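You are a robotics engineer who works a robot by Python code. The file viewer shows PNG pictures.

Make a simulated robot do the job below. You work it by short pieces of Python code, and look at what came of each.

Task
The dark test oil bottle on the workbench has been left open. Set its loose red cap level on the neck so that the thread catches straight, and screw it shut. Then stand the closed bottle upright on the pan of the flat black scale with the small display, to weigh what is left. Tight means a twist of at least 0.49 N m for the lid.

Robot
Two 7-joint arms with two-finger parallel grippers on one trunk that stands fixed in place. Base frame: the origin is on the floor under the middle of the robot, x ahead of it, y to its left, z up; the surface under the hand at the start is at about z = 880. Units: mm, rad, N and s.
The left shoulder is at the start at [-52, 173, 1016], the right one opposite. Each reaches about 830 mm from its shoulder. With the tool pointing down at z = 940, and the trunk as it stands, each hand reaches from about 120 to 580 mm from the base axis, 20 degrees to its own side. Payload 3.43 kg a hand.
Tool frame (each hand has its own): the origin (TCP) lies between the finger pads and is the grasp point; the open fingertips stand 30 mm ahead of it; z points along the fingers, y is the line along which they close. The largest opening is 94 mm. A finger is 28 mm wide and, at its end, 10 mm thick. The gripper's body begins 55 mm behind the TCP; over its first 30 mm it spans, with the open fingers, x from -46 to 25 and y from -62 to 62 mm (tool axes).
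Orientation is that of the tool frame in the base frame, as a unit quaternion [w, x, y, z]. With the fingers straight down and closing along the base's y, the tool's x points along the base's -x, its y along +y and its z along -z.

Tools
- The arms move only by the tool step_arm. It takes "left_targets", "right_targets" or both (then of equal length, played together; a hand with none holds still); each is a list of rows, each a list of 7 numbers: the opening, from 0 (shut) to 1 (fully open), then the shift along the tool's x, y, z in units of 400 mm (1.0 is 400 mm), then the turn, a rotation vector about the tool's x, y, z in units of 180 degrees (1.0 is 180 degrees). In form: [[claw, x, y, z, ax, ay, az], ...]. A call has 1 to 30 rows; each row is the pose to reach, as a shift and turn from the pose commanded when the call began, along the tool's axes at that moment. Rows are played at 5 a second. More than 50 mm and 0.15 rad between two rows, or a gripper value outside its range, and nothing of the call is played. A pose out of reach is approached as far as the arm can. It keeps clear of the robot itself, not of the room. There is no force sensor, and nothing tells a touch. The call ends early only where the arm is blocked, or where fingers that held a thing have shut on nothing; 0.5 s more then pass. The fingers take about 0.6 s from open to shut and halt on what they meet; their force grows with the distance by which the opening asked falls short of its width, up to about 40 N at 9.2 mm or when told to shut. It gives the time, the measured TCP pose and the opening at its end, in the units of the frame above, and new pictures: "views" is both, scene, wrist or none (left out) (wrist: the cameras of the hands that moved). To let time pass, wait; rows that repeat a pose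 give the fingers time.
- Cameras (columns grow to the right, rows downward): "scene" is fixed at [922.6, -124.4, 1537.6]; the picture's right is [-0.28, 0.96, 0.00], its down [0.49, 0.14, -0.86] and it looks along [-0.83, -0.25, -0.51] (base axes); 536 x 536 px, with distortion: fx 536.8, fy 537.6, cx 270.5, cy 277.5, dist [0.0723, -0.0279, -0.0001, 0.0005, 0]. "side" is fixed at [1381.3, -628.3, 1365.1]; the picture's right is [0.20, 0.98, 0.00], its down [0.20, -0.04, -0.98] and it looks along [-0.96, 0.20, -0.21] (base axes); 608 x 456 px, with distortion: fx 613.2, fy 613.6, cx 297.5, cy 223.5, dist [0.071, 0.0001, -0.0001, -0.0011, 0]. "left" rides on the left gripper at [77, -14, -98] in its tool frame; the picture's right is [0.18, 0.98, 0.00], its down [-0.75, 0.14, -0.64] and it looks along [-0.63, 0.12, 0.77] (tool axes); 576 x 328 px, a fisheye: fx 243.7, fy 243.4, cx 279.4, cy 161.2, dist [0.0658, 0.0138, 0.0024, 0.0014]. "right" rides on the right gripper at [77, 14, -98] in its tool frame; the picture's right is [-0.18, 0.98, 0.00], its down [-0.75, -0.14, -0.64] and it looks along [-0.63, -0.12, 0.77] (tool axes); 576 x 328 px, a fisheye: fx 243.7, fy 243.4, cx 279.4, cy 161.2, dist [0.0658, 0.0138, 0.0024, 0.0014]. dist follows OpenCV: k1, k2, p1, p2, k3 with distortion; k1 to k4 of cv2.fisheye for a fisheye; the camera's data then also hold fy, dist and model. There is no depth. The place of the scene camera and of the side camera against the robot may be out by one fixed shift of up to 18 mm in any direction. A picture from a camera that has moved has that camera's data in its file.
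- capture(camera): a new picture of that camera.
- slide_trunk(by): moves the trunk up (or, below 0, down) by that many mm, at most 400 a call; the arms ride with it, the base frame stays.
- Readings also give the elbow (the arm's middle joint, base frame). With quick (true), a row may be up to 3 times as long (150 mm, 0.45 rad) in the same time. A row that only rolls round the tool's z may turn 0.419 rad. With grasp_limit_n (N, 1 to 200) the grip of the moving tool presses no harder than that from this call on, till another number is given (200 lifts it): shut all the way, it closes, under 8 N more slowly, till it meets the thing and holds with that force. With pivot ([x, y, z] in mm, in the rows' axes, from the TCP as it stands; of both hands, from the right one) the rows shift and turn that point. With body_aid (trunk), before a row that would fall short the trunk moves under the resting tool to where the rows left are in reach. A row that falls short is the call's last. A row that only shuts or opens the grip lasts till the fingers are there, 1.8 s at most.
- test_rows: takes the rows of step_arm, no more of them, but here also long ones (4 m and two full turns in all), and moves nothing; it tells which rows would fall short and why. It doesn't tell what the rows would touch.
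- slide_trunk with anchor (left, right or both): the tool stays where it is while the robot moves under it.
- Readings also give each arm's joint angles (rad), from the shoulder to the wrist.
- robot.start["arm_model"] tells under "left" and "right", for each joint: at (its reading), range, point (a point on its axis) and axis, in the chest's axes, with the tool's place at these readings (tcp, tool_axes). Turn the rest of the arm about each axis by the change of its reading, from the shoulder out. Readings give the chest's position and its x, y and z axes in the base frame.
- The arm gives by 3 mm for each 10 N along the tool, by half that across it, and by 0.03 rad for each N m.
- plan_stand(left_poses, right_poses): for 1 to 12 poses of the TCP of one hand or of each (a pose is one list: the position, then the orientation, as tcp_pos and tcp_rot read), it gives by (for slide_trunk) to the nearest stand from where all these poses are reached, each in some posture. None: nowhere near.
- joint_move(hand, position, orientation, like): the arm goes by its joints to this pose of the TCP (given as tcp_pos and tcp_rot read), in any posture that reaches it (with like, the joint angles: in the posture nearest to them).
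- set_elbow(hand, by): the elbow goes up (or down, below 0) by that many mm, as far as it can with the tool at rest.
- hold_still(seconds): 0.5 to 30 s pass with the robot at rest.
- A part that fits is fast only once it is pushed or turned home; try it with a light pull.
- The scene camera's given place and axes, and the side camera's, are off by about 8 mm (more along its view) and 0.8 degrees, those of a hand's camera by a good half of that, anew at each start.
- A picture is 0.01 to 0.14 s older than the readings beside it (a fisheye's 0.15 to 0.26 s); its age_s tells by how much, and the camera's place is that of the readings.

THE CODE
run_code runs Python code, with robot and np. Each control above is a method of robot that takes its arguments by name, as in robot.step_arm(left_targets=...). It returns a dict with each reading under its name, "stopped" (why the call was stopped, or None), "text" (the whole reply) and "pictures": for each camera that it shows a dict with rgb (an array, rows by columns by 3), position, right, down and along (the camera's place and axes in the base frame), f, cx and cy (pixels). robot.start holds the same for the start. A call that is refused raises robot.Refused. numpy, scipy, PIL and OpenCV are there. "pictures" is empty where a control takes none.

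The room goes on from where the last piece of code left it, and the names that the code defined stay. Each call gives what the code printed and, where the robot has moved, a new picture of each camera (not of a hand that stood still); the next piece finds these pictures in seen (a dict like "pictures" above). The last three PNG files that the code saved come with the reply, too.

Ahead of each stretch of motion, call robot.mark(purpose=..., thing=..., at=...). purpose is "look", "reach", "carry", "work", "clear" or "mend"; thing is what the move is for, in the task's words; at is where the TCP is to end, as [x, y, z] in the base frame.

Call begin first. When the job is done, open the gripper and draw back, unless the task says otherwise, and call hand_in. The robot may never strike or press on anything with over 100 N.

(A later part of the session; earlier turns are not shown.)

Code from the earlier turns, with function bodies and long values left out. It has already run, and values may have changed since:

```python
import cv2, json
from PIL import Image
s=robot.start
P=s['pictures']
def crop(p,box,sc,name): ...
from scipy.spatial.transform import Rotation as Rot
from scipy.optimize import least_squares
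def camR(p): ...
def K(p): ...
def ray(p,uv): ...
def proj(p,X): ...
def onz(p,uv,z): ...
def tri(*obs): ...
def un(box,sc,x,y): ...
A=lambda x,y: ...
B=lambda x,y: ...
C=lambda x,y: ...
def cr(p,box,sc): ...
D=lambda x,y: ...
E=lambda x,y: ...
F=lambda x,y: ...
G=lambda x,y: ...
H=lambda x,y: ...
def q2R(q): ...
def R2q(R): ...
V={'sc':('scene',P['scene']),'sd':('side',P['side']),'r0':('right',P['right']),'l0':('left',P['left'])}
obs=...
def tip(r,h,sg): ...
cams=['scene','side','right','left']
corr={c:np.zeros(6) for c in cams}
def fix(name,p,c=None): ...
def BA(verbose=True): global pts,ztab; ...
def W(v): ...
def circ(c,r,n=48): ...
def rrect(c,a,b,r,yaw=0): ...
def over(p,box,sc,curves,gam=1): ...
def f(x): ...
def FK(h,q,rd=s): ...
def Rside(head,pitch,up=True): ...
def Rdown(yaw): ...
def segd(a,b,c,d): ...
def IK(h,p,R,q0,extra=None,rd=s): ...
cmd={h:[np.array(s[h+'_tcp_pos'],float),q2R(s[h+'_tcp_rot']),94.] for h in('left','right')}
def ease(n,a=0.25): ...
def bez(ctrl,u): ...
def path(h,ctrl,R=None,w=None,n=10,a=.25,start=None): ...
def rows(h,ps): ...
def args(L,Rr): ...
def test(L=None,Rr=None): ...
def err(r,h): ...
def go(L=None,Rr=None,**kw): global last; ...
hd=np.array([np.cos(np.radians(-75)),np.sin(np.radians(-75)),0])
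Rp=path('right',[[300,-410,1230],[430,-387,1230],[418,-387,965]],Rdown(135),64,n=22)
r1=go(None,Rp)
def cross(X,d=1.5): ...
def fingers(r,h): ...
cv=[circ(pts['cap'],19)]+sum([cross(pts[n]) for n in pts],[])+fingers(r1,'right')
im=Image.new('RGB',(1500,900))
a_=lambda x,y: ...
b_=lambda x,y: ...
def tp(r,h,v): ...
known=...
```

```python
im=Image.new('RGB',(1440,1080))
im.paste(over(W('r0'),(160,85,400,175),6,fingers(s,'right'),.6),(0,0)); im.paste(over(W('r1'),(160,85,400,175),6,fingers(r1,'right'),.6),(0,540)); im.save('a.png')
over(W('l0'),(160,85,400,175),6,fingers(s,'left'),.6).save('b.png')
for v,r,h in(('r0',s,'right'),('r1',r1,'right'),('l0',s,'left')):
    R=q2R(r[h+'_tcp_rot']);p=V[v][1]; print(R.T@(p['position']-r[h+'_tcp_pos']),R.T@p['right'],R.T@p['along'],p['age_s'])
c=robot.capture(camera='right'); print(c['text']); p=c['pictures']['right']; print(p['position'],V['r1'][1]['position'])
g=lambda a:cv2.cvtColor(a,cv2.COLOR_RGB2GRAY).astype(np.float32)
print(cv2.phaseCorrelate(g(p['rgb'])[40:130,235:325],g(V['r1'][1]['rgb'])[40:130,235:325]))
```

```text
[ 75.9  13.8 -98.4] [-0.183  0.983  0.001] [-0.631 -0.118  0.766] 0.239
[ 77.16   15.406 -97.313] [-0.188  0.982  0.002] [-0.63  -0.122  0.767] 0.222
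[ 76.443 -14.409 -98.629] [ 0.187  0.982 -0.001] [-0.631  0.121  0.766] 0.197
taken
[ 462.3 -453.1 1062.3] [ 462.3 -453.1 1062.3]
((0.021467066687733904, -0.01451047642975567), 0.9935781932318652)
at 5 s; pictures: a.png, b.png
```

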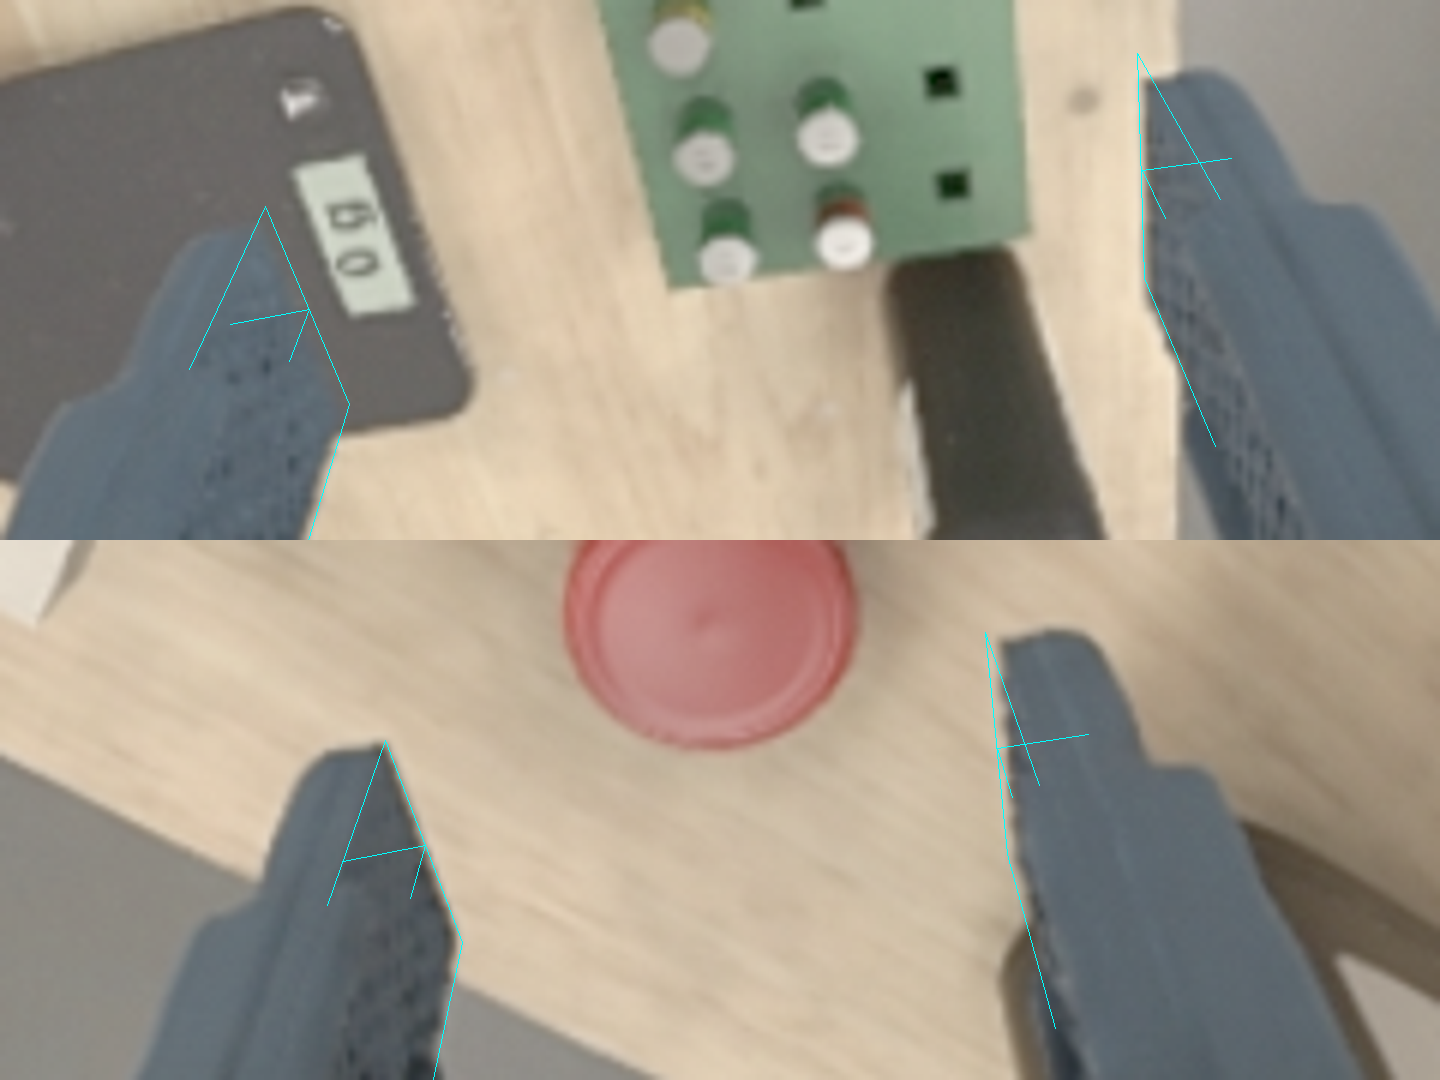

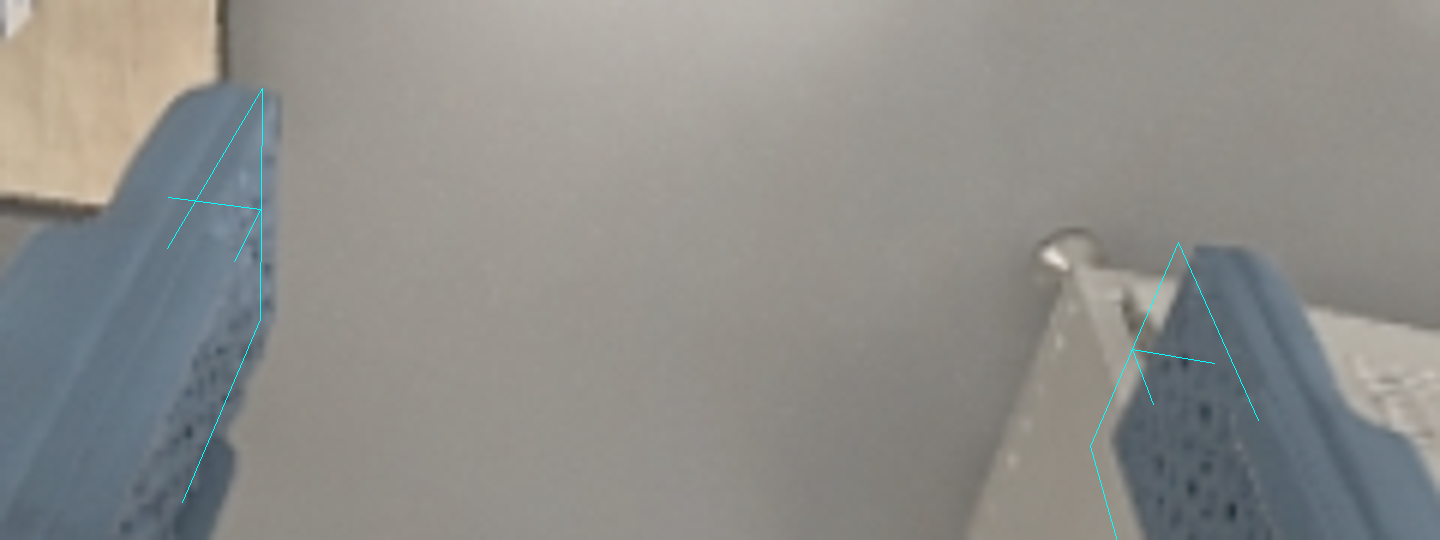

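```python
HE={}
for h,sg in(('right',1),('left',-1)):
    HE[h]=(np.array([76.7,14.2*sg,-98.1]),camR({'right':[-0.184*sg,0.983,0],'down':[-0.7534,-0.1405*sg,-0.6425],'along':[-0.631,-0.119*sg,0.766]}))
def est(r,h,p=None):
    t=np.array(r[h+'_tcp_pos'],float);R=q2R(r[h+'_tcp_rot'])
    if p is None: return t,R
    R2=camR(p)@HE[h][1].T; Rm=Rot.from_matrix([R,R2]).mean().as_matrix(); t2=p['position']-Rm@HE[h][0]
    return (t+t2)/2,Rm
print(FK('right',r1['right_joint angles'],r1)[0],est(r1,'right',V['r1'][1]),r1['chest position'])
TP={'r0':est(s,'right',P['right']),'l0':est(s,'left',P['left']),'r1':est(r1,'right',V['r1'][1])}
dT={v:np.zeros(6) for v in TP}
def pose(v,d=None):
    d=dT.get(v,np.zeros(6)) if d is None else d
    return TP[v][0]+d[:3],Rot.from_rotvec(d[3:]).as_matrix()@TP[v][1]
def W(v,c=None,d=None):
    n,p=V[v]
    if v in TP:
        t,R=pose(v,d); p=dict(p); p['position']=t+R@HE[n][0]; p['right'],p['down'],p['along']=(R@HE[n][1]).T
    return fix(n,p,c)
f_=lambda x,y:un((160,85),6,x,y)
# (view, uv, pose, sx, sy, half opening, extra y, sigma)
kn=[('r0',f_(252,228),'r0',1,-1,47,0,.6),('r0',f_(1145,79),'r0',1,1,47,0,.6),('r0',f_(346,406),'r0',-1,-1,47,0,1),('r0',f_(1146,298),'r0',-1,1,47,0,1.5),
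('r1',f_(383,204),'r1',1,-1,32,0,.6),('r1',f_(1000,101),'r1',1,1,32,0,.6),('r1',f_(457,398),'r1',-1,-1,32,0,1),
('l0',f_(282,93),'l0',1,-1,47,0,.6),('l0',f_(1195,245),'l0',1,1,47,0,.6),('l0',f_(1110,436),'l0',-1,1,47,0,1),
('sc',un((160,400),9,192,323),'r1',1,1,32,0,.6),('sc',un((160,400),9,440,612),'r1',0,-1,32,9,.8),
('sd',un((285,305),9,428,537),'r1',1,-1,32,0,.6),('sd',un((285,305),9,205,410),'r1',-1,1,32,0,.6),
('sd',un((215,110),6,127,447),'r0',-.7,-1,47,5,.8),('sd',un((215,110),6,408,438),'r0',-.7,1,47,5,.8),
('sd',un((440,120),6,148,463),'l0',-1,-1,47,0,.8),('sd',un((440,120),6,383,441),'l0',1,1,47,0,.8),
('sc',un((200,120),6,122,440),'r0',-1,-1,47,5,1),('sc',un((200,120),6,447,475),'r0',-1,1,47,5,1),('sc',un((426,215),6,87,507),'l0',-1,-1,47,5,1)]
extra=[]
def BA(show=()):
    global pts,ztab,fg
    names=list(obs); tv=list(TP); nt=len(tv)
    X0=np.array([tri(*[(W(v),uv) for v,uv in obs[n].items()])[0] for n in names])
    def res(x,rep=False):
        cs={c:x[6*i:6*i+6] for i,c in enumerate(cams)}; zt=x[24]; fg=x[25:28]; ds=dict(zip(tv,x[28:28+6*nt].reshape(-1,6))); X=x[28+6*nt:].reshape(-1,3)
        Ws={v:W(v,cs[V[v][0]],ds.get(v)) for v in V}; r=[]
        for v in V:
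            ii=[i for i,n in enumerate(names) if v in obs[n]]
            if not ii: continue
            e=proj(Ws[v],X[ii])-np.array([obs[names[i]][v] for i in ii]); r+=list(e.ravel()/0.4)
            if rep:
                for i,ee in zip(ii,e):
                    if np.abs(ee).max()>.9:print('  res',names[i],v,ee)
        r+=[(Xi[2]-zt)/0.3 for n,Xi in zip(names,X) if n.startswith('T_')]
        ps={v:pose(v,ds[v]) for v in tv}
        for v,uv,pv,sx,sy,hw,ey,sg in kn:
            t,R=ps[pv]; e=proj(Ws[v],t+R@[sx*fg[0],sy*(hw+ey+fg[1]),fg[2]])[0]-uv; r+=list(e/sg)
            if rep and np.abs(e).max()>.9: print('  known',v,pv,sx,sy,e)
        for c in cams:
            sg=(14,0.012) if c in('scene','side') else (np.array([3,3,6]),0.006)
            r+=list(cs[c][:3]/sg[0])+list(cs[c][3:]/sg[1])
        for v in tv: r+=list(ds[v][:3]/.5)+list(ds[v][3:]/.002)
        r+=[(zt-880)/6]+list((fg-[13,0,30])/[1,1,.5])
        return np.array(r)
    x0=np.r_[np.concatenate([corr[c] for c in cams]),880,13,0,30,np.zeros(6*nt),X0.ravel()]
    u=[1,1,1,.002,.002,.002]
    o=least_squares(res,x0,loss='soft_l1',f_scale=2,x_scale=np.r_[np.tile(u,4),np.ones(4),np.tile(u,nt),np.ones(X0.size)],max_nfev=25)
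    res(o.x,True)
    for i,c in enumerate(cams): corr[c]=o.x[6*i:6*i+6]; print(c,corr[c])
    for v,d in zip(tv,o.x[28:28+6*nt].reshape(-1,6)): dT[v]=d; print(v,d,pose(v)[0])
    sd=np.sqrt(np.diag(np.linalg.inv(o.jac.T@o.jac))); fg=o.x[25:28]
    ztab=o.x[24]; pts=dict(zip(names,o.x[28+6*nt:].reshape(-1,3))); print('ztab',ztab,sd[24],'finger',fg)
    for n,e in zip(names,sd[28+6*nt:].reshape(-1,3)):
        if n in show: print(n,pts[n].round(1),e.round(1))
BA(('cap','neck','d1','d3'))
```

```text
[ 418.166 -387.416  964.672] (array([ 418.136, -388.549,  964.491]), array([[ 0.709, -0.706, -0.   ],
       [-0.706, -0.709, -0.002],
       [ 0.001,  0.001, -1.   ]])) [-81.7, -0.2, 1019.7]
  res T_w1 sd [ 1.087 -0.254]
  res b2 l0 [ 0.197 -1.594]
  known r0 r0 1 -1 [1.165 0.162]
  known r0 r0 -1 -1 [-1.135  1.323]
  known r0 r0 -1 1 [ 0.286 -1.685]
  known sd r1 -1 1 [ 0.006 -0.982]
  known sd r0 -0.7 1 [ 1.381 -0.019]
  known sc l0 -1 -1 [ 0.78  -1.087]
scene [ -1.812 -12.362 -12.791   0.005  -0.     -0.   ]
side [ -1.147 -16.922  -4.094  -0.002   0.004   0.002]
right [  1.398  -0.393 -10.958  -0.003  -0.001   0.005]
left [-1.294 -2.702 -5.618  0.001 -0.    -0.001]
r0 [-0.074 -0.36  -0.08  -0.     0.001  0.001] [  34.13  -432.053 1214.072]
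l0 [ 0.051  0.055 -0.375  0.    -0.    -0.   ] [ 295.073  -29.184 1214.494]
r1 [ 0.016  0.299  0.441  0.     0.001 -0.003] [ 418.152 -388.25   964.932]
ztab 878.2207440664225 1.1198423552825654 finger [13.351  1.196 30.046]
d1 [ 149.4 -597.3  897. ] [1.1 1.  1.2]
d3 [ 210.5 -572.2  897.1] [1.1 1.  1.2]
cap [ 420.3 -391.3  899.4] [0.7 0.7 1.1]
neck [ 288.  -382.2 1089.7] [1.7 0.7 1.2]
at 5 s; pictures: none, as the robot has not moved
```

```python
robot.mark(purpose='reach',thing='red cap',at=[420,-391,912])
Rp=path('right',[[420.2,-390.3,945],[420.2,-390.3,912]],None,56,n=6,a=.35)
Rp.append([Rp[-1][0],Rp[-1][1],0])
r2=go(None,Rp)
```

```text
left [294.9, -29.2, 1214.6] w 94.1 err [0. 0. 0.] [0. 0. 0.] q [-1.127, 0.422, -0.424, 1.068, -0.188, 1.813, 0.665]
right [420.2, -390.3, 911.8] w 38.1 err [ 0.   0.  -0.2] [-0.002  0.001  0.006] q [0.766, 0.571, 0.716, 1.344, -0.733, 1.222, -2.335]
at 7 s; pictures: scene, right, side
```

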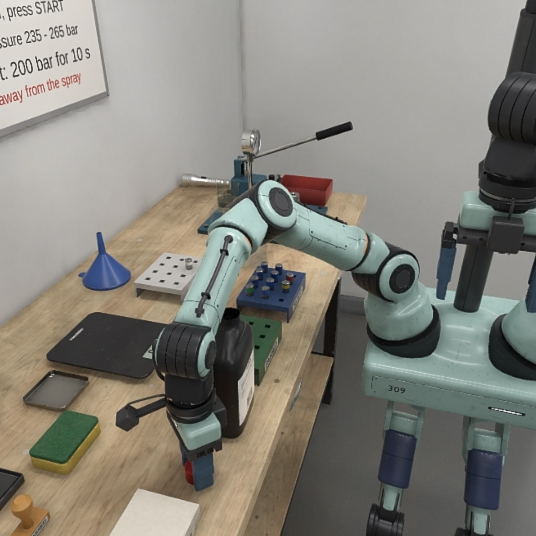

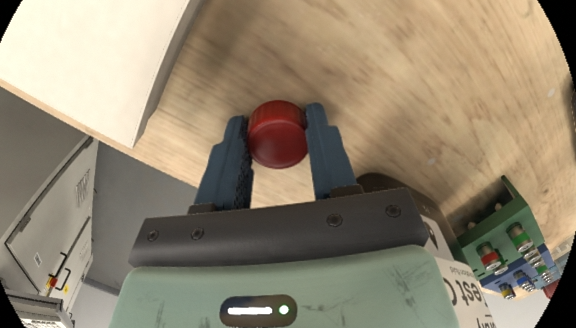

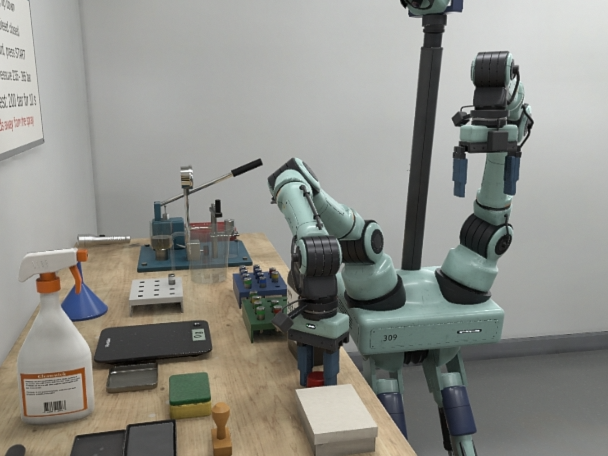

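```python
S2=dict(seen); V['r2']=('right',seen['right']); TP['r2']=est(r2,'right',seen['right'])
robot.mark(purpose='carry',thing='red cap',at=[288,-382,1120])
Rp=path('right',[[422,-390,1120],[410,-388,1190],[300,-383,1175],[288,-382,1141]],Rdown(141),0,n=15)
print([p.round().tolist() for p,_,_ in Rp])
r3=go(None,Rp)
robot.mark(purpose='reach',thing='test oil bottle',at=list(np.array([288,-382,998])-28*hd))
Lp=path('left',[[310,-130,1060],np.array([288,-382,998])-120*hd],Rside(-75,5,False),94,n=19)
r3=go(Lp,None)
```

```text
[[420.0, -390.0, 916.0], [420.0, -390.0, 928.0], [420.0, -390.0, 949.0], [420.0, -390.0, 978.0], [419.0, -390.0, 1009.0], [417.0, -390.0, 1040.0], [413.0, -389.0, 1070.0], [406.0, -389.0, 1101.0], [394.0, -388.0, 1129.0], [374.0, -387.0, 1152.0], [346.0, -385.0, 1164.0], [317.0, -384.0, 1162.0], [298.0, -383.0, 1154.0], [290.0, -382.0, 1145.0], [288.0, -382.0, 1141.0]]
left [294.8, -29.1, 1214.6] w 94.1 err [-0.1  0.1  0. ] [0. 0. 0.] q [-1.127, 0.422, -0.424, 1.068, -0.188, 1.813, 0.665]
right [287.4, -383.1, 1143.0] w 38.1 err [-0.6 -1.1  2. ] [-0.003 -0.001  0.004] q [1.0, -0.075, 0.705, 1.414, -0.244, 1.548, -2.801]
left [259.1, -267.4, 997.7] w 94.1 err [ 2.158 -1.311 -0.3  ] [ 0.    -0.005  0.001] q [-0.929, 0.709, -0.202, 2.166, -0.618, -1.018, 0.056]
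right [287.6, -383.1, 1142.8] w 38.1 err [-0.4 -1.1  1.8] [-0.003 -0.001  0.004] q [1.0, -0.075, 0.705, 1.415, -0.246, 1.548, -2.801]
at 15 s; pictures: scene, right, left, side
```

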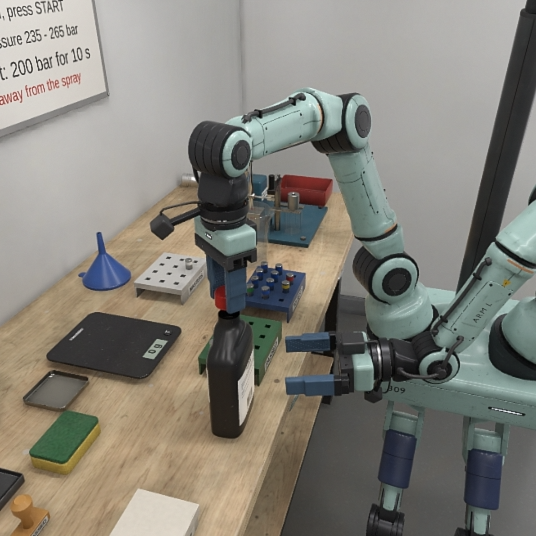

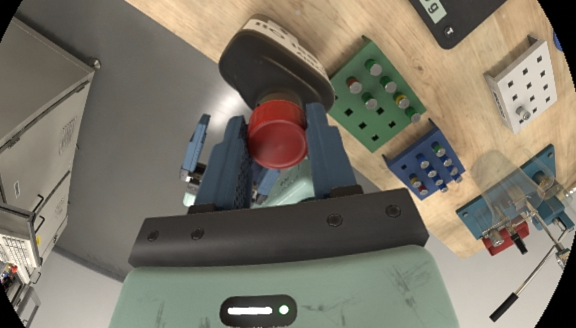

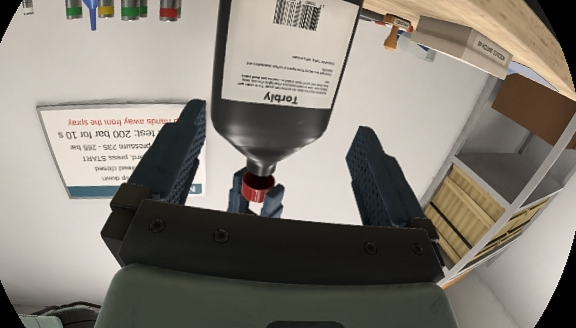

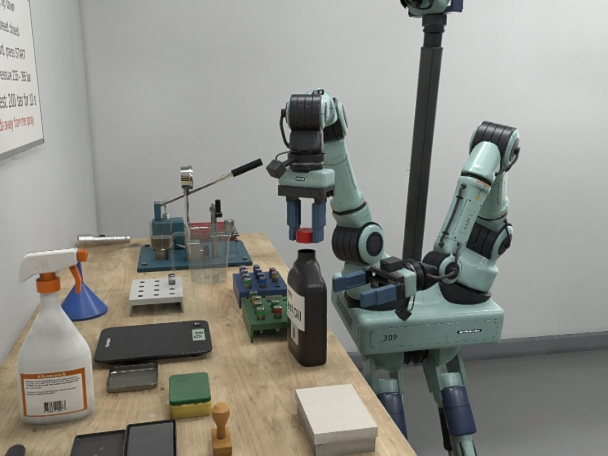

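```python
def avg(cam,n=4):
    ps=[robot.capture(camera=cam)['pictures'][cam] for _ in range(n)]
    p=dict(ps[-1]); p['rgb']=np.mean([q['rgb'] for q in ps],0).round().astype(np.uint8); return p
S3=dict(seen)
V['r3']=('right',S3['right']); TP['r3']=est(r3,'right',S3['right']); V['l3']=('left',S3['left']); TP['l3']=est(r3,'left',S3['left'])
def capc(t,R,off=(0,0),r=19.5):
    return [(circ([off[0],off[1],z],r))@R.T+t for z in(13.5,33.5)]
def neckc(n=None): n=pts['neck'] if n is None else n; return [circ(n,16.5),circ(n-[0,0,15],16.5)]
cv=capc(*pose('r3'))+neckc()
def quad(S,cv,rv,lv,name):
    im=Image.new('RGB',(1440,1440))
    im.paste(over(fix('scene',S['scene']),(200,275,260,335),12,cv,.6),(0,0)); im.paste(over(fix('side',S['side']),(277,215,337,275),12,cv,.6),(720,0))
    im.paste(over(W(lv),(230,150,290,210),12,cv,.6),(0,720)); im.paste(over(W(rv),(232,80,322,170),8,cv,.6),(720,720)); im.save(name)
quad(S3,cv,'r3','l3','a.png'); quad(S3,[],'r3','l3','b.png')
over(W('r3'),(320,0,576,160),6,sum([cross(pts[n]) for n in pts],[]),.8).save('c.png')
```

```text
at 15 s; pictures: a.png, b.png, c.png
```

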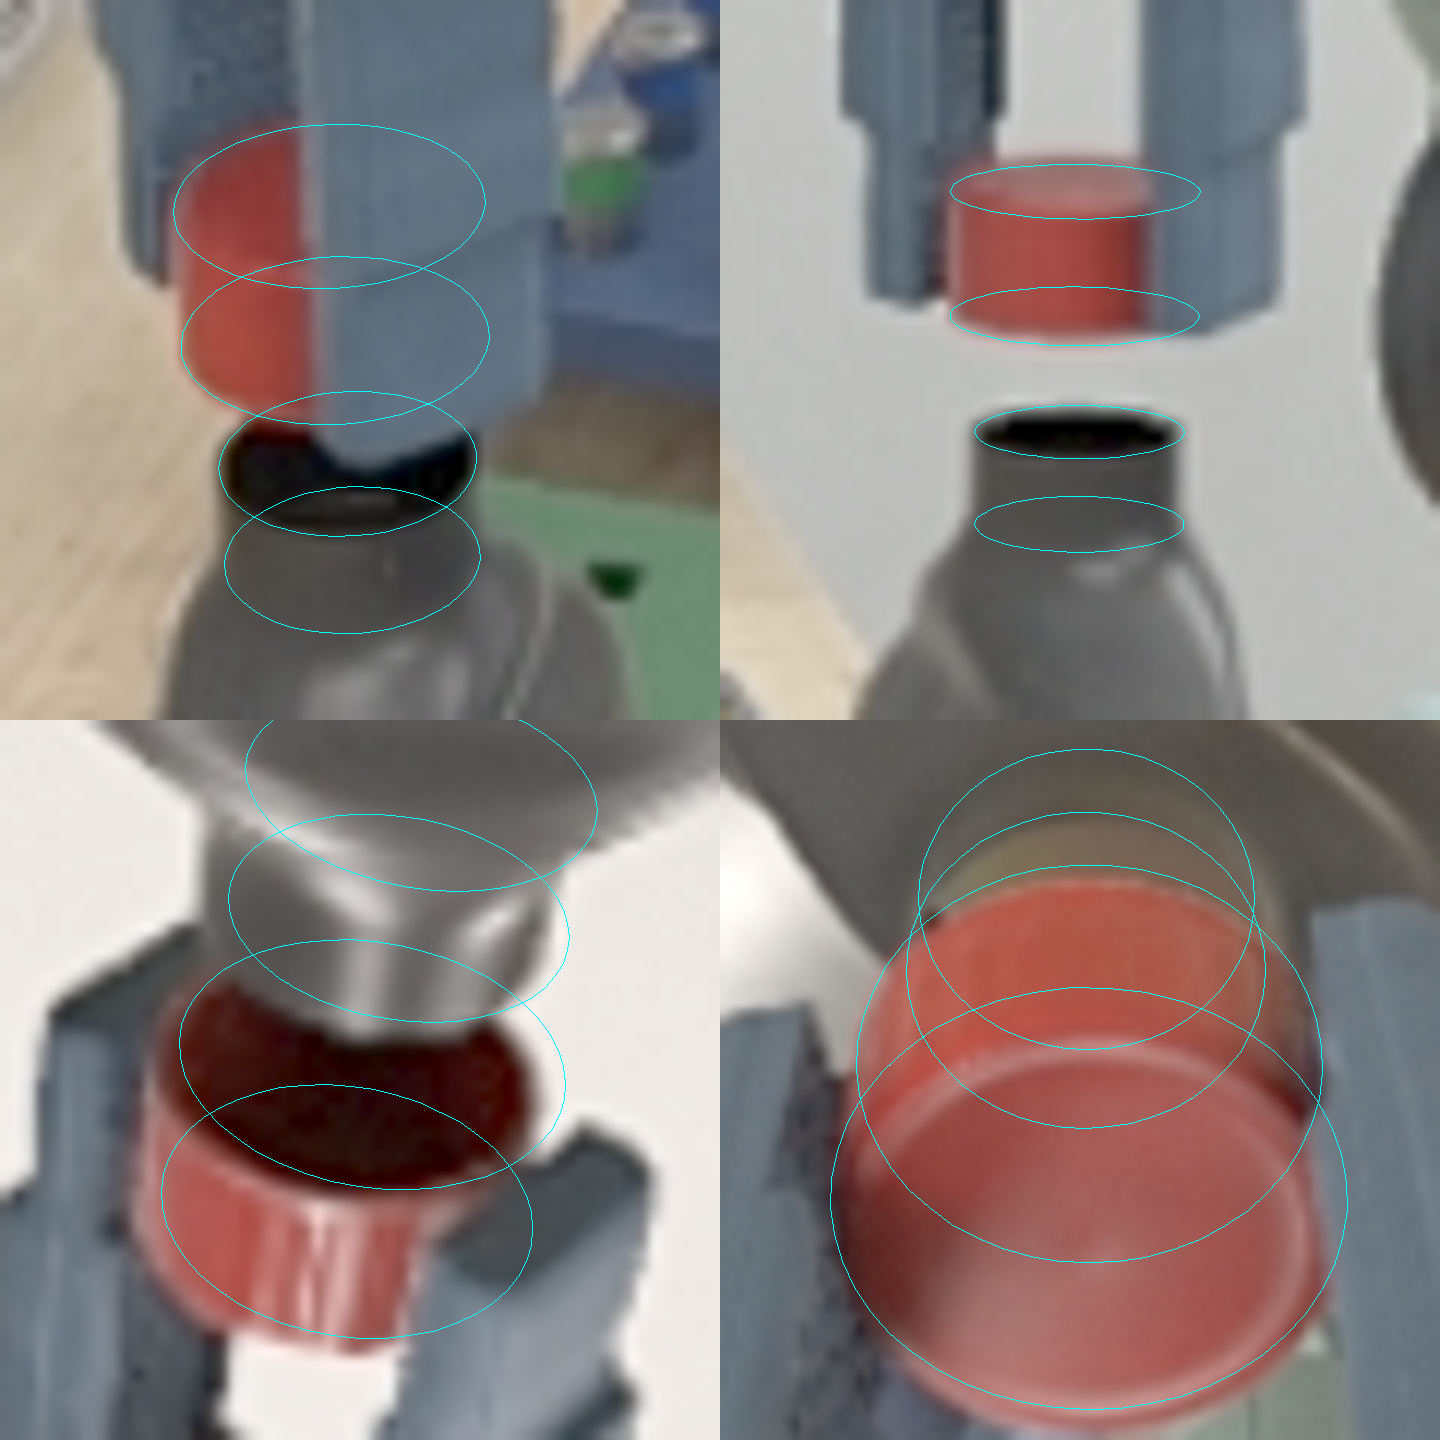

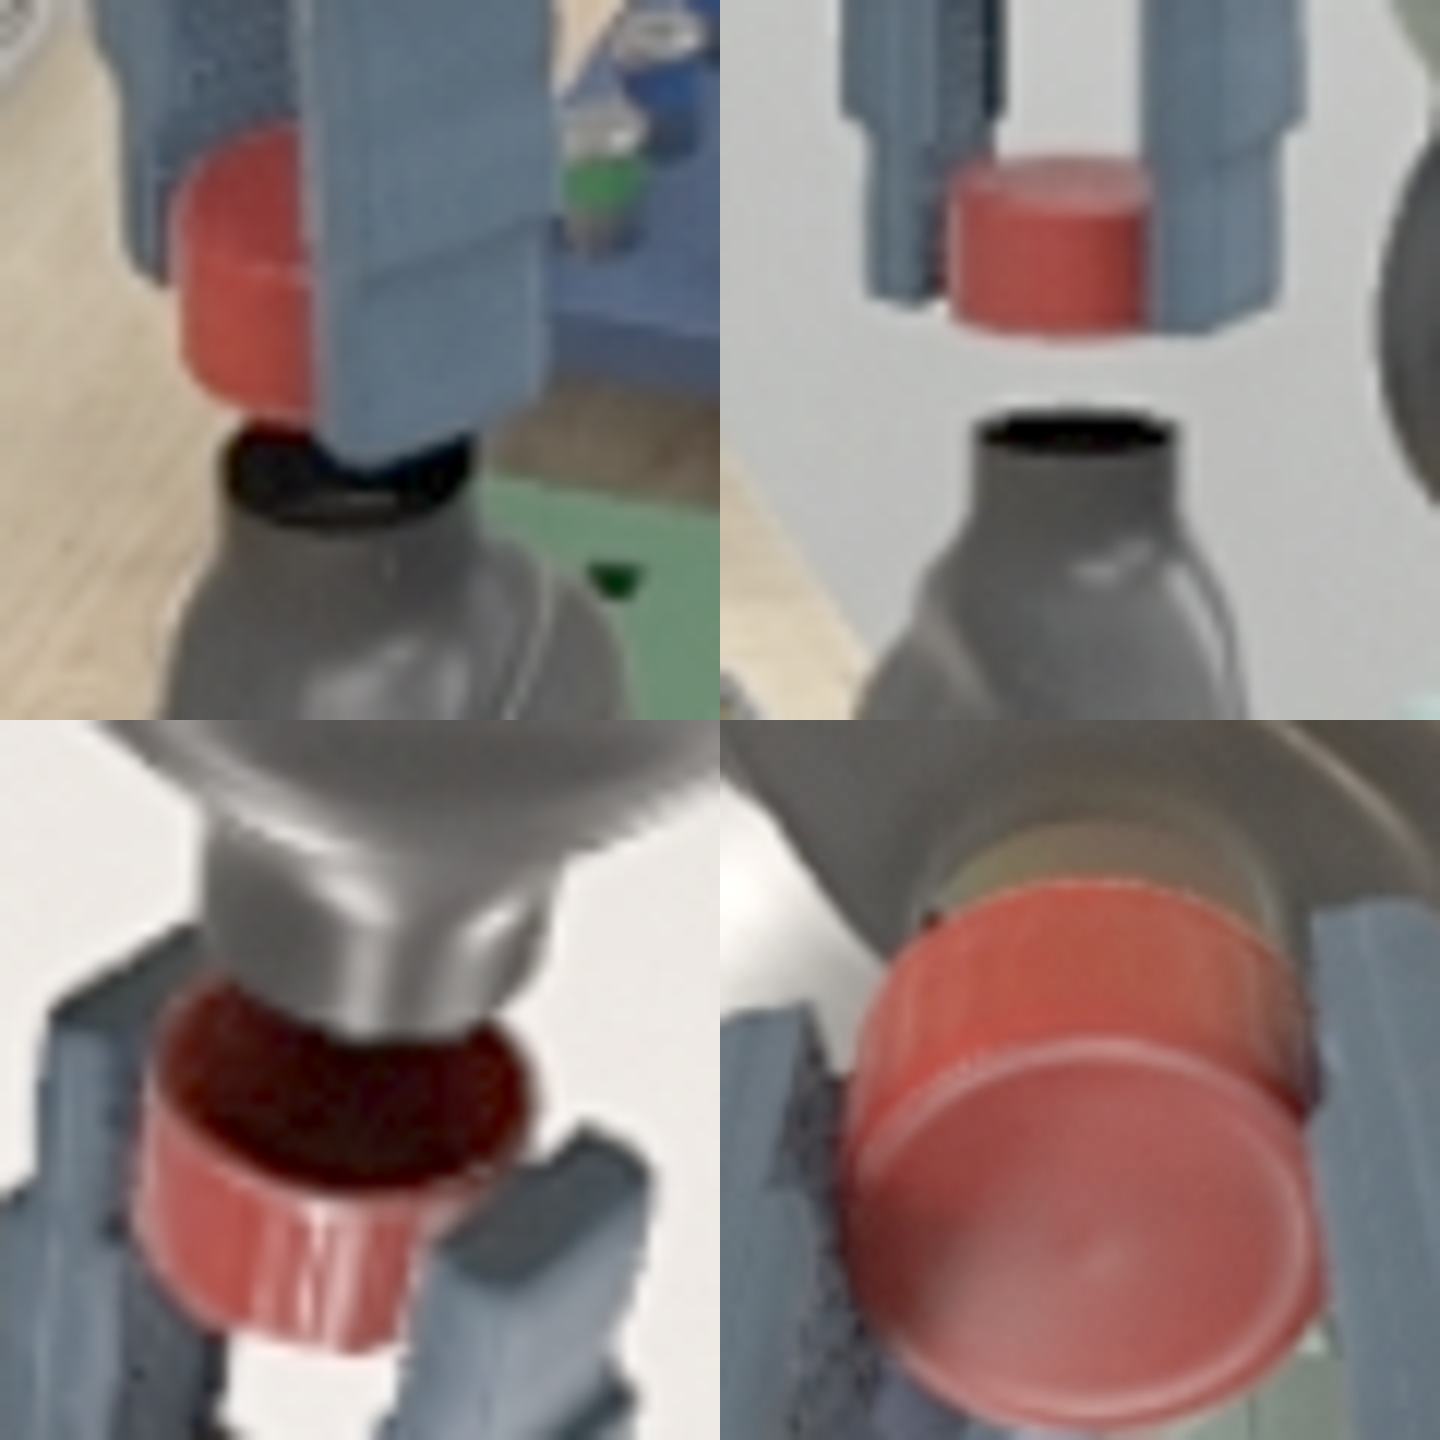

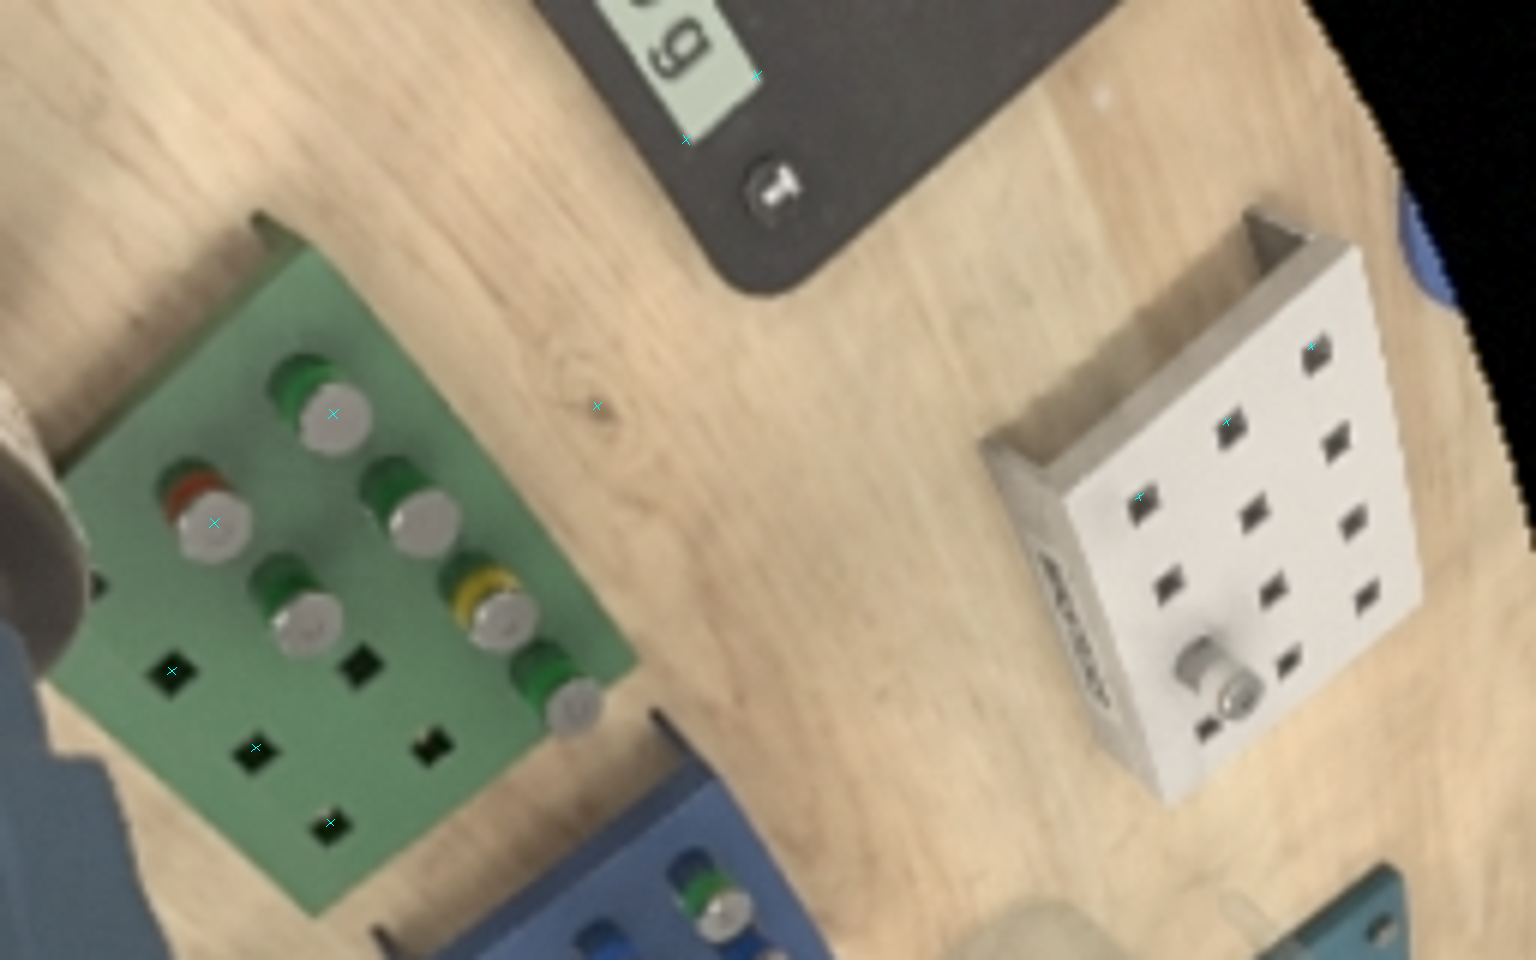

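```python
print(pose('r3')[0],FK('right',r3['right_joint angles'],r3)[0])
robot.mark(purpose='carry',thing='red cap',at=[288,-382,1110])
Rt=Rot.from_rotvec([0.002,0.0005,0]).as_matrix()
Rp=path('right',[[288.7,-381.1,1130],[288.7,-381.1,1112]],Rt@Rdown(141),0,n=7,a=.4)
r4=go(None,Rp,views='both')
print(FK('right',r4['right_joint angles'],r4)[0])
def look(r,tag,name='a.png',cv=True):
    S={c:robot.capture(camera=c)['pictures'][c] for c in cams}
    V['r'+tag]=('right',S['right']); TP['r'+tag]=est(r,'right',S['right']); V['l'+tag]=('left',S['left']); TP['l'+tag]=est(r,'left',S['left'])
    quad(S,capc(*pose('r'+tag))+neckc() if cv else [],'r'+tag,'l'+tag,name); return S
S4=look(r4,'4')
```

```text
[ 288.199 -382.951 1142.086] [ 288.328 -382.708 1140.817]
left [258.0, -266.3, 997.0] w 94.1 err [ 1.058 -0.211 -1.   ] [-0.001 -0.005  0.002] q [-0.927, 0.71, -0.202, 2.166, -0.616, -1.019, 0.056]
right [289.1, -381.2, 1118.8] w 38.1 err [ 0.4 -0.1  6.8] [-0.005 -0.004  0.004] q [0.998, -0.077, 0.688, 1.492, -0.244, 1.471, -2.798]
[ 288.738 -381.616 1118.635]
at 16 s; pictures: scene, right, side, a.png
```

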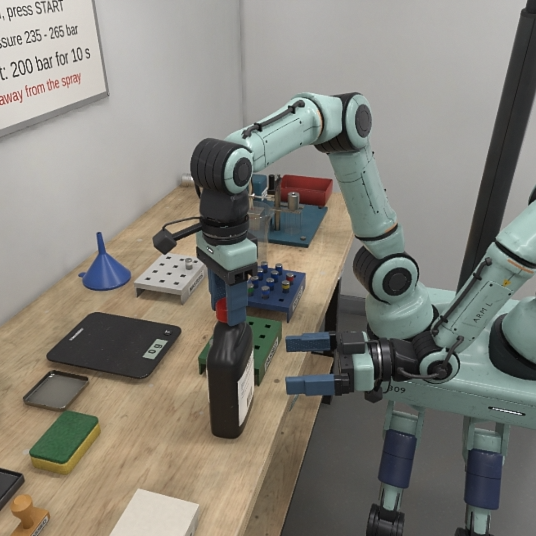

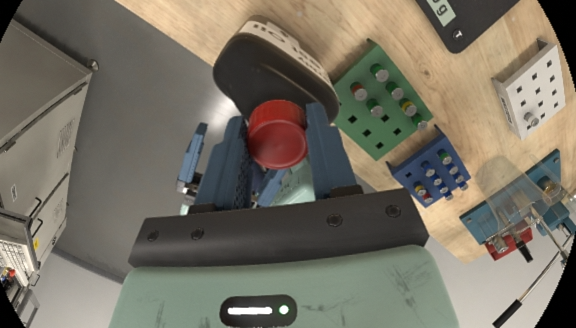

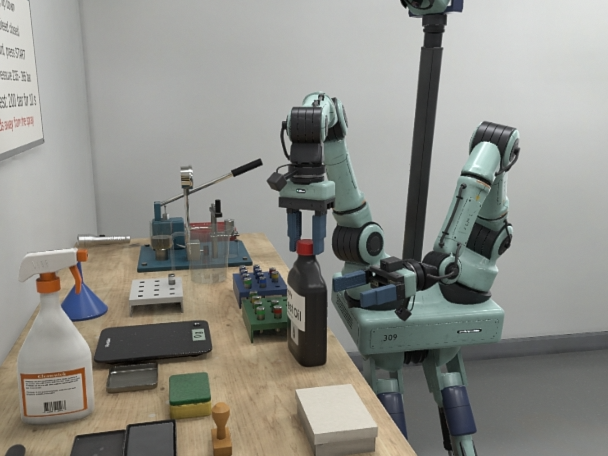

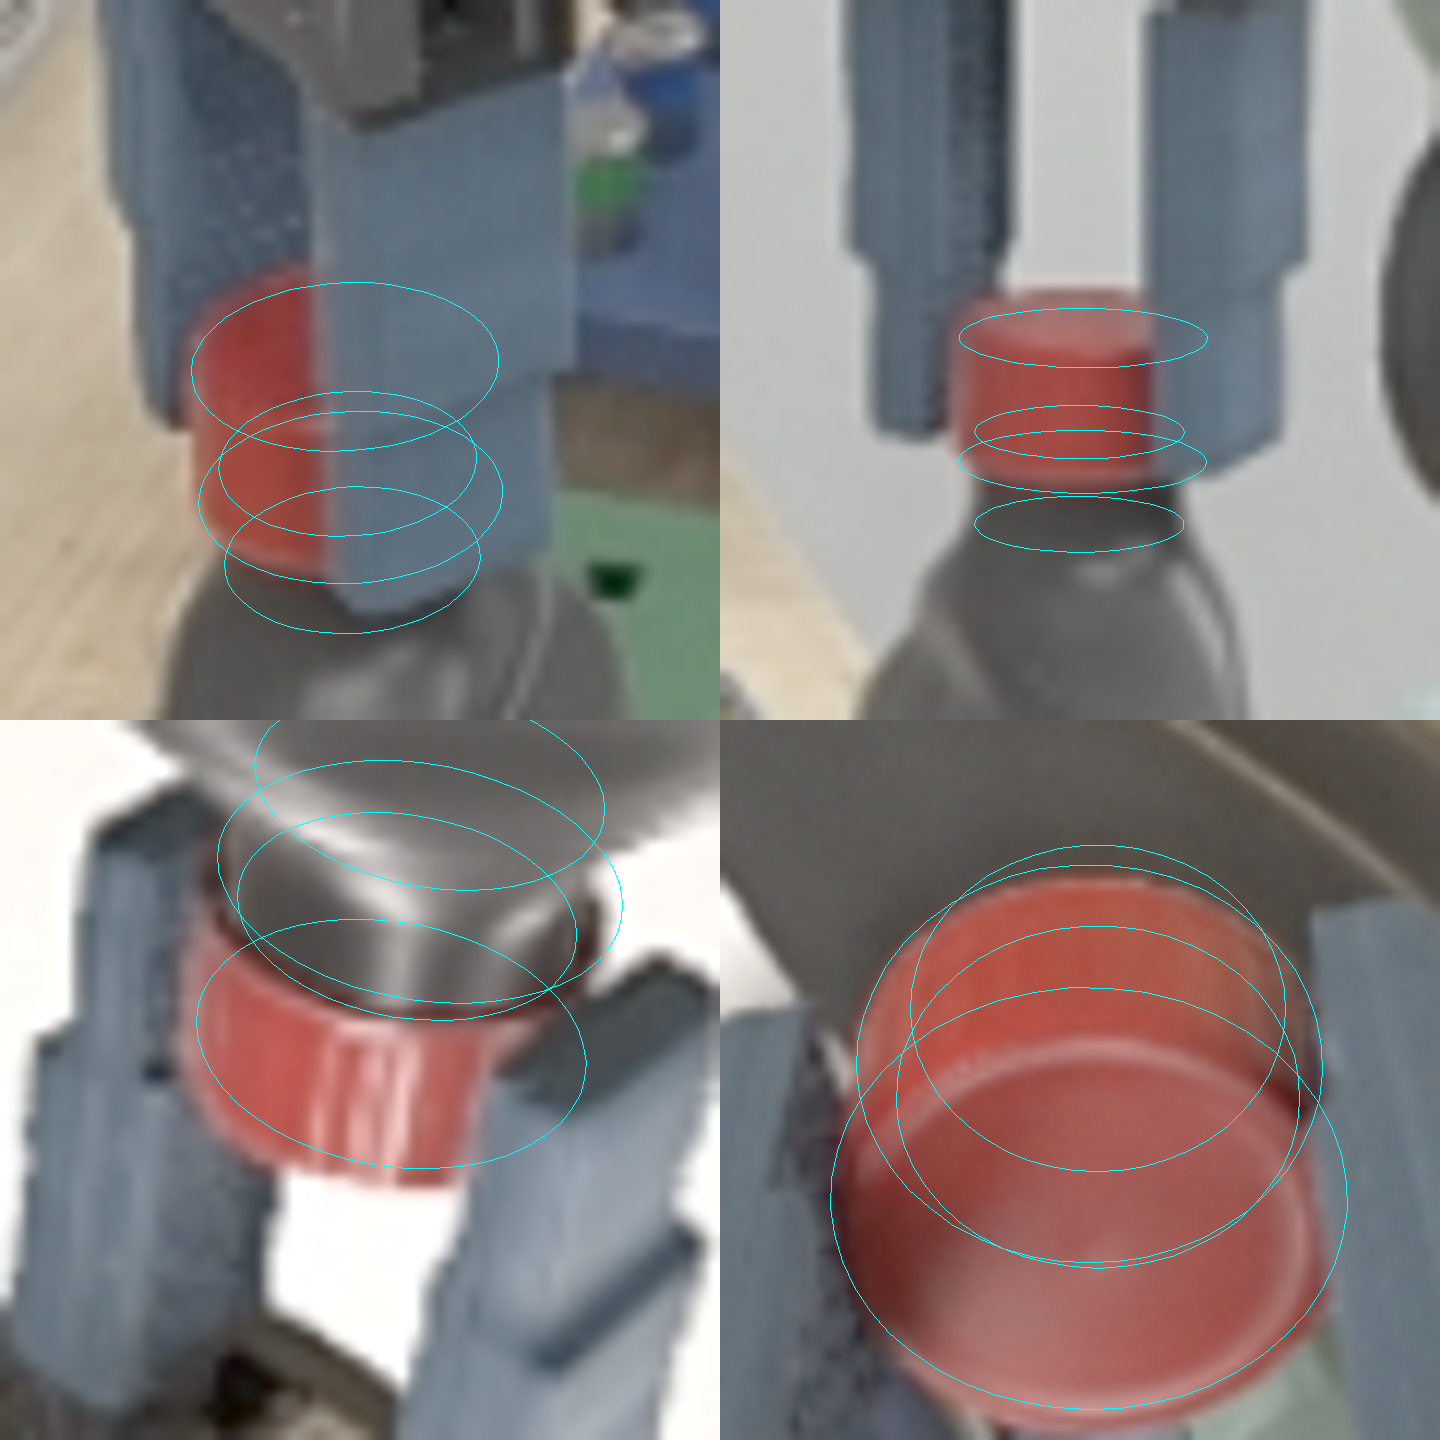

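```python
yaw=141.
def turn(dy,z,n,w=None,xy=None,a=.3):
    global yaw
    p0,_,w0=cmd['right']; u=ease(n,a); w=w0 if w is None else w; p1=np.r_[p0[:2] if xy is None else xy,z]
    return [[p0+(p1-p0)*k,Rt@Rdown(yaw+dy*k),w] for k in u]
robot.mark(purpose='work',thing='red cap',at=[288,-382,1116])
Rp=turn(-80,1115,7)
for k in Rp: k[0][2]=1115
r5=go(None,Rp); yaw-=80
print(FK('right',r5['right_joint angles'],r5)[0])
S5=look(r5,'5')
```

```text
left [258.1, -266.6, 996.9] w 94.1 err [ 1.158 -0.511 -1.1  ] [-0.001 -0.005  0.002] q [-0.929, 0.709, -0.202, 2.166, -0.618, -1.018, 0.056]
right [288.1, -381.2, 1117.9] w 38.1 err [-0.6 -0.1  2.9] [-0.006  0.002  0.008] q [1.154, -0.089, 0.82, 1.494, -0.223, 1.468, -1.426]
[ 287.6   -382.558 1117.489]
at 18 s; pictures: scene, right, side, a.png
```

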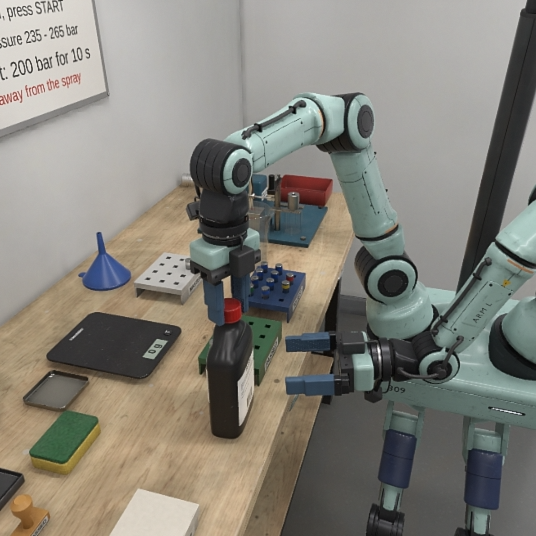

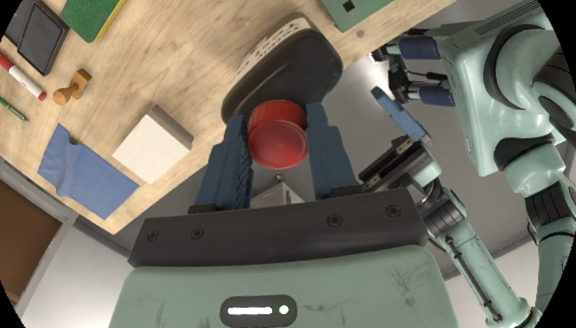

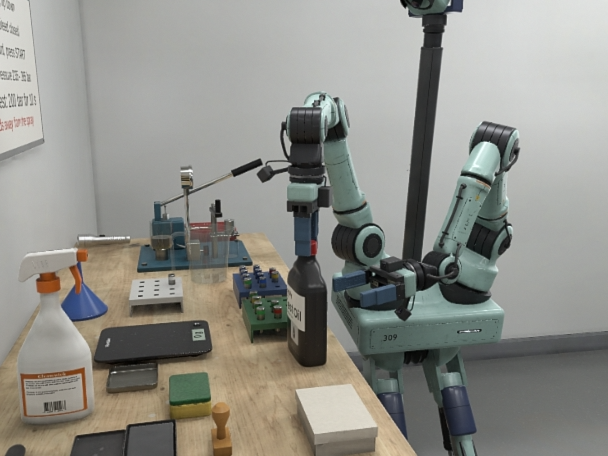

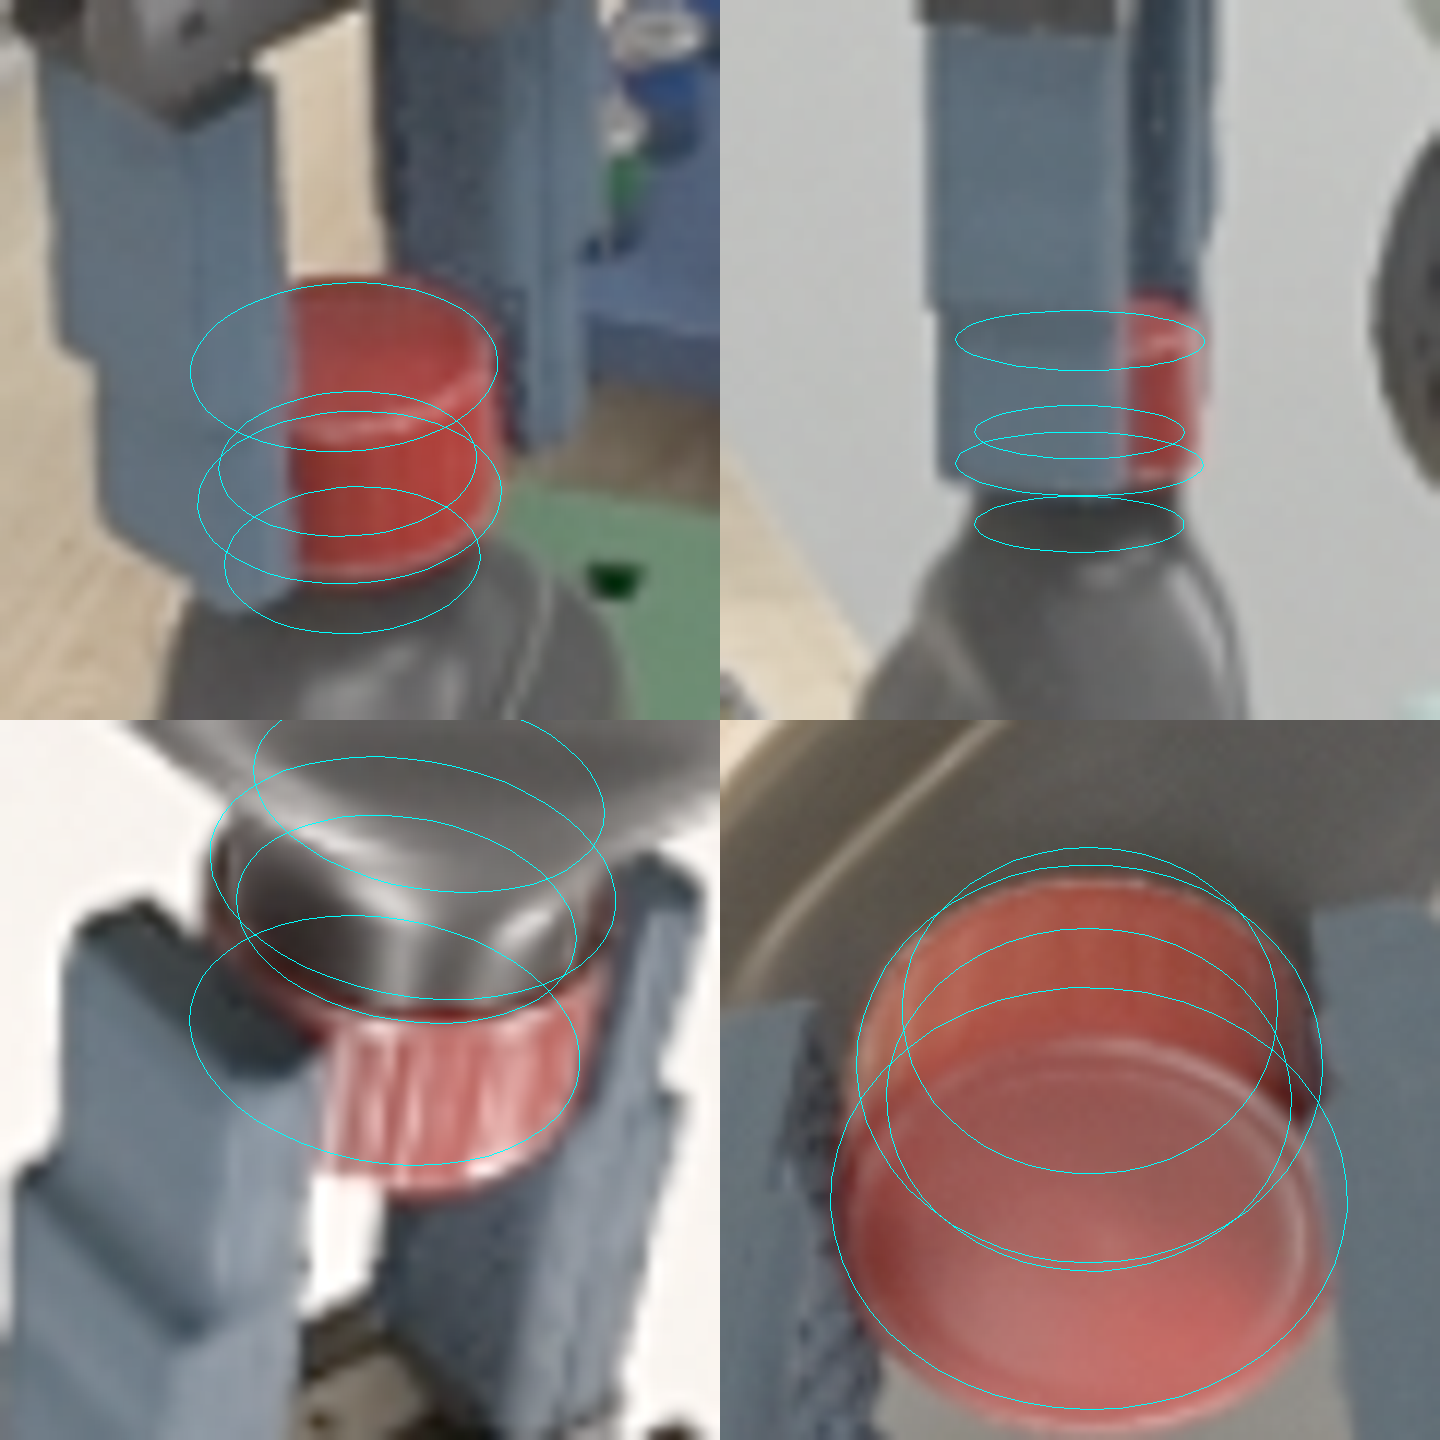

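```python
Rp=turn(-120,1113.8,8)
r6=go(None,Rp); yaw-=120
print(FK('right',r6['right_joint angles'],r6)[0])
S6=look(r6,'6')
```

```text
left [258.1, -266.6, 996.9] w 94.1 err [ 1.158 -0.511 -1.1  ] [-0.001 -0.005  0.002] q [-0.927, 0.71, -0.202, 2.166, -0.616, -1.019, 0.056]
right [286.9, -380.9, 1116.2] w 38.1 err [-1.8  0.2  2.4] [-0.004  0.005  0.003] q [1.333, -0.11, 0.969, 1.497, -0.188, 1.459, 0.646]
[ 288.358 -381.076 1116.52 ]
at 21 s; pictures: scene, right, side, a.png
```

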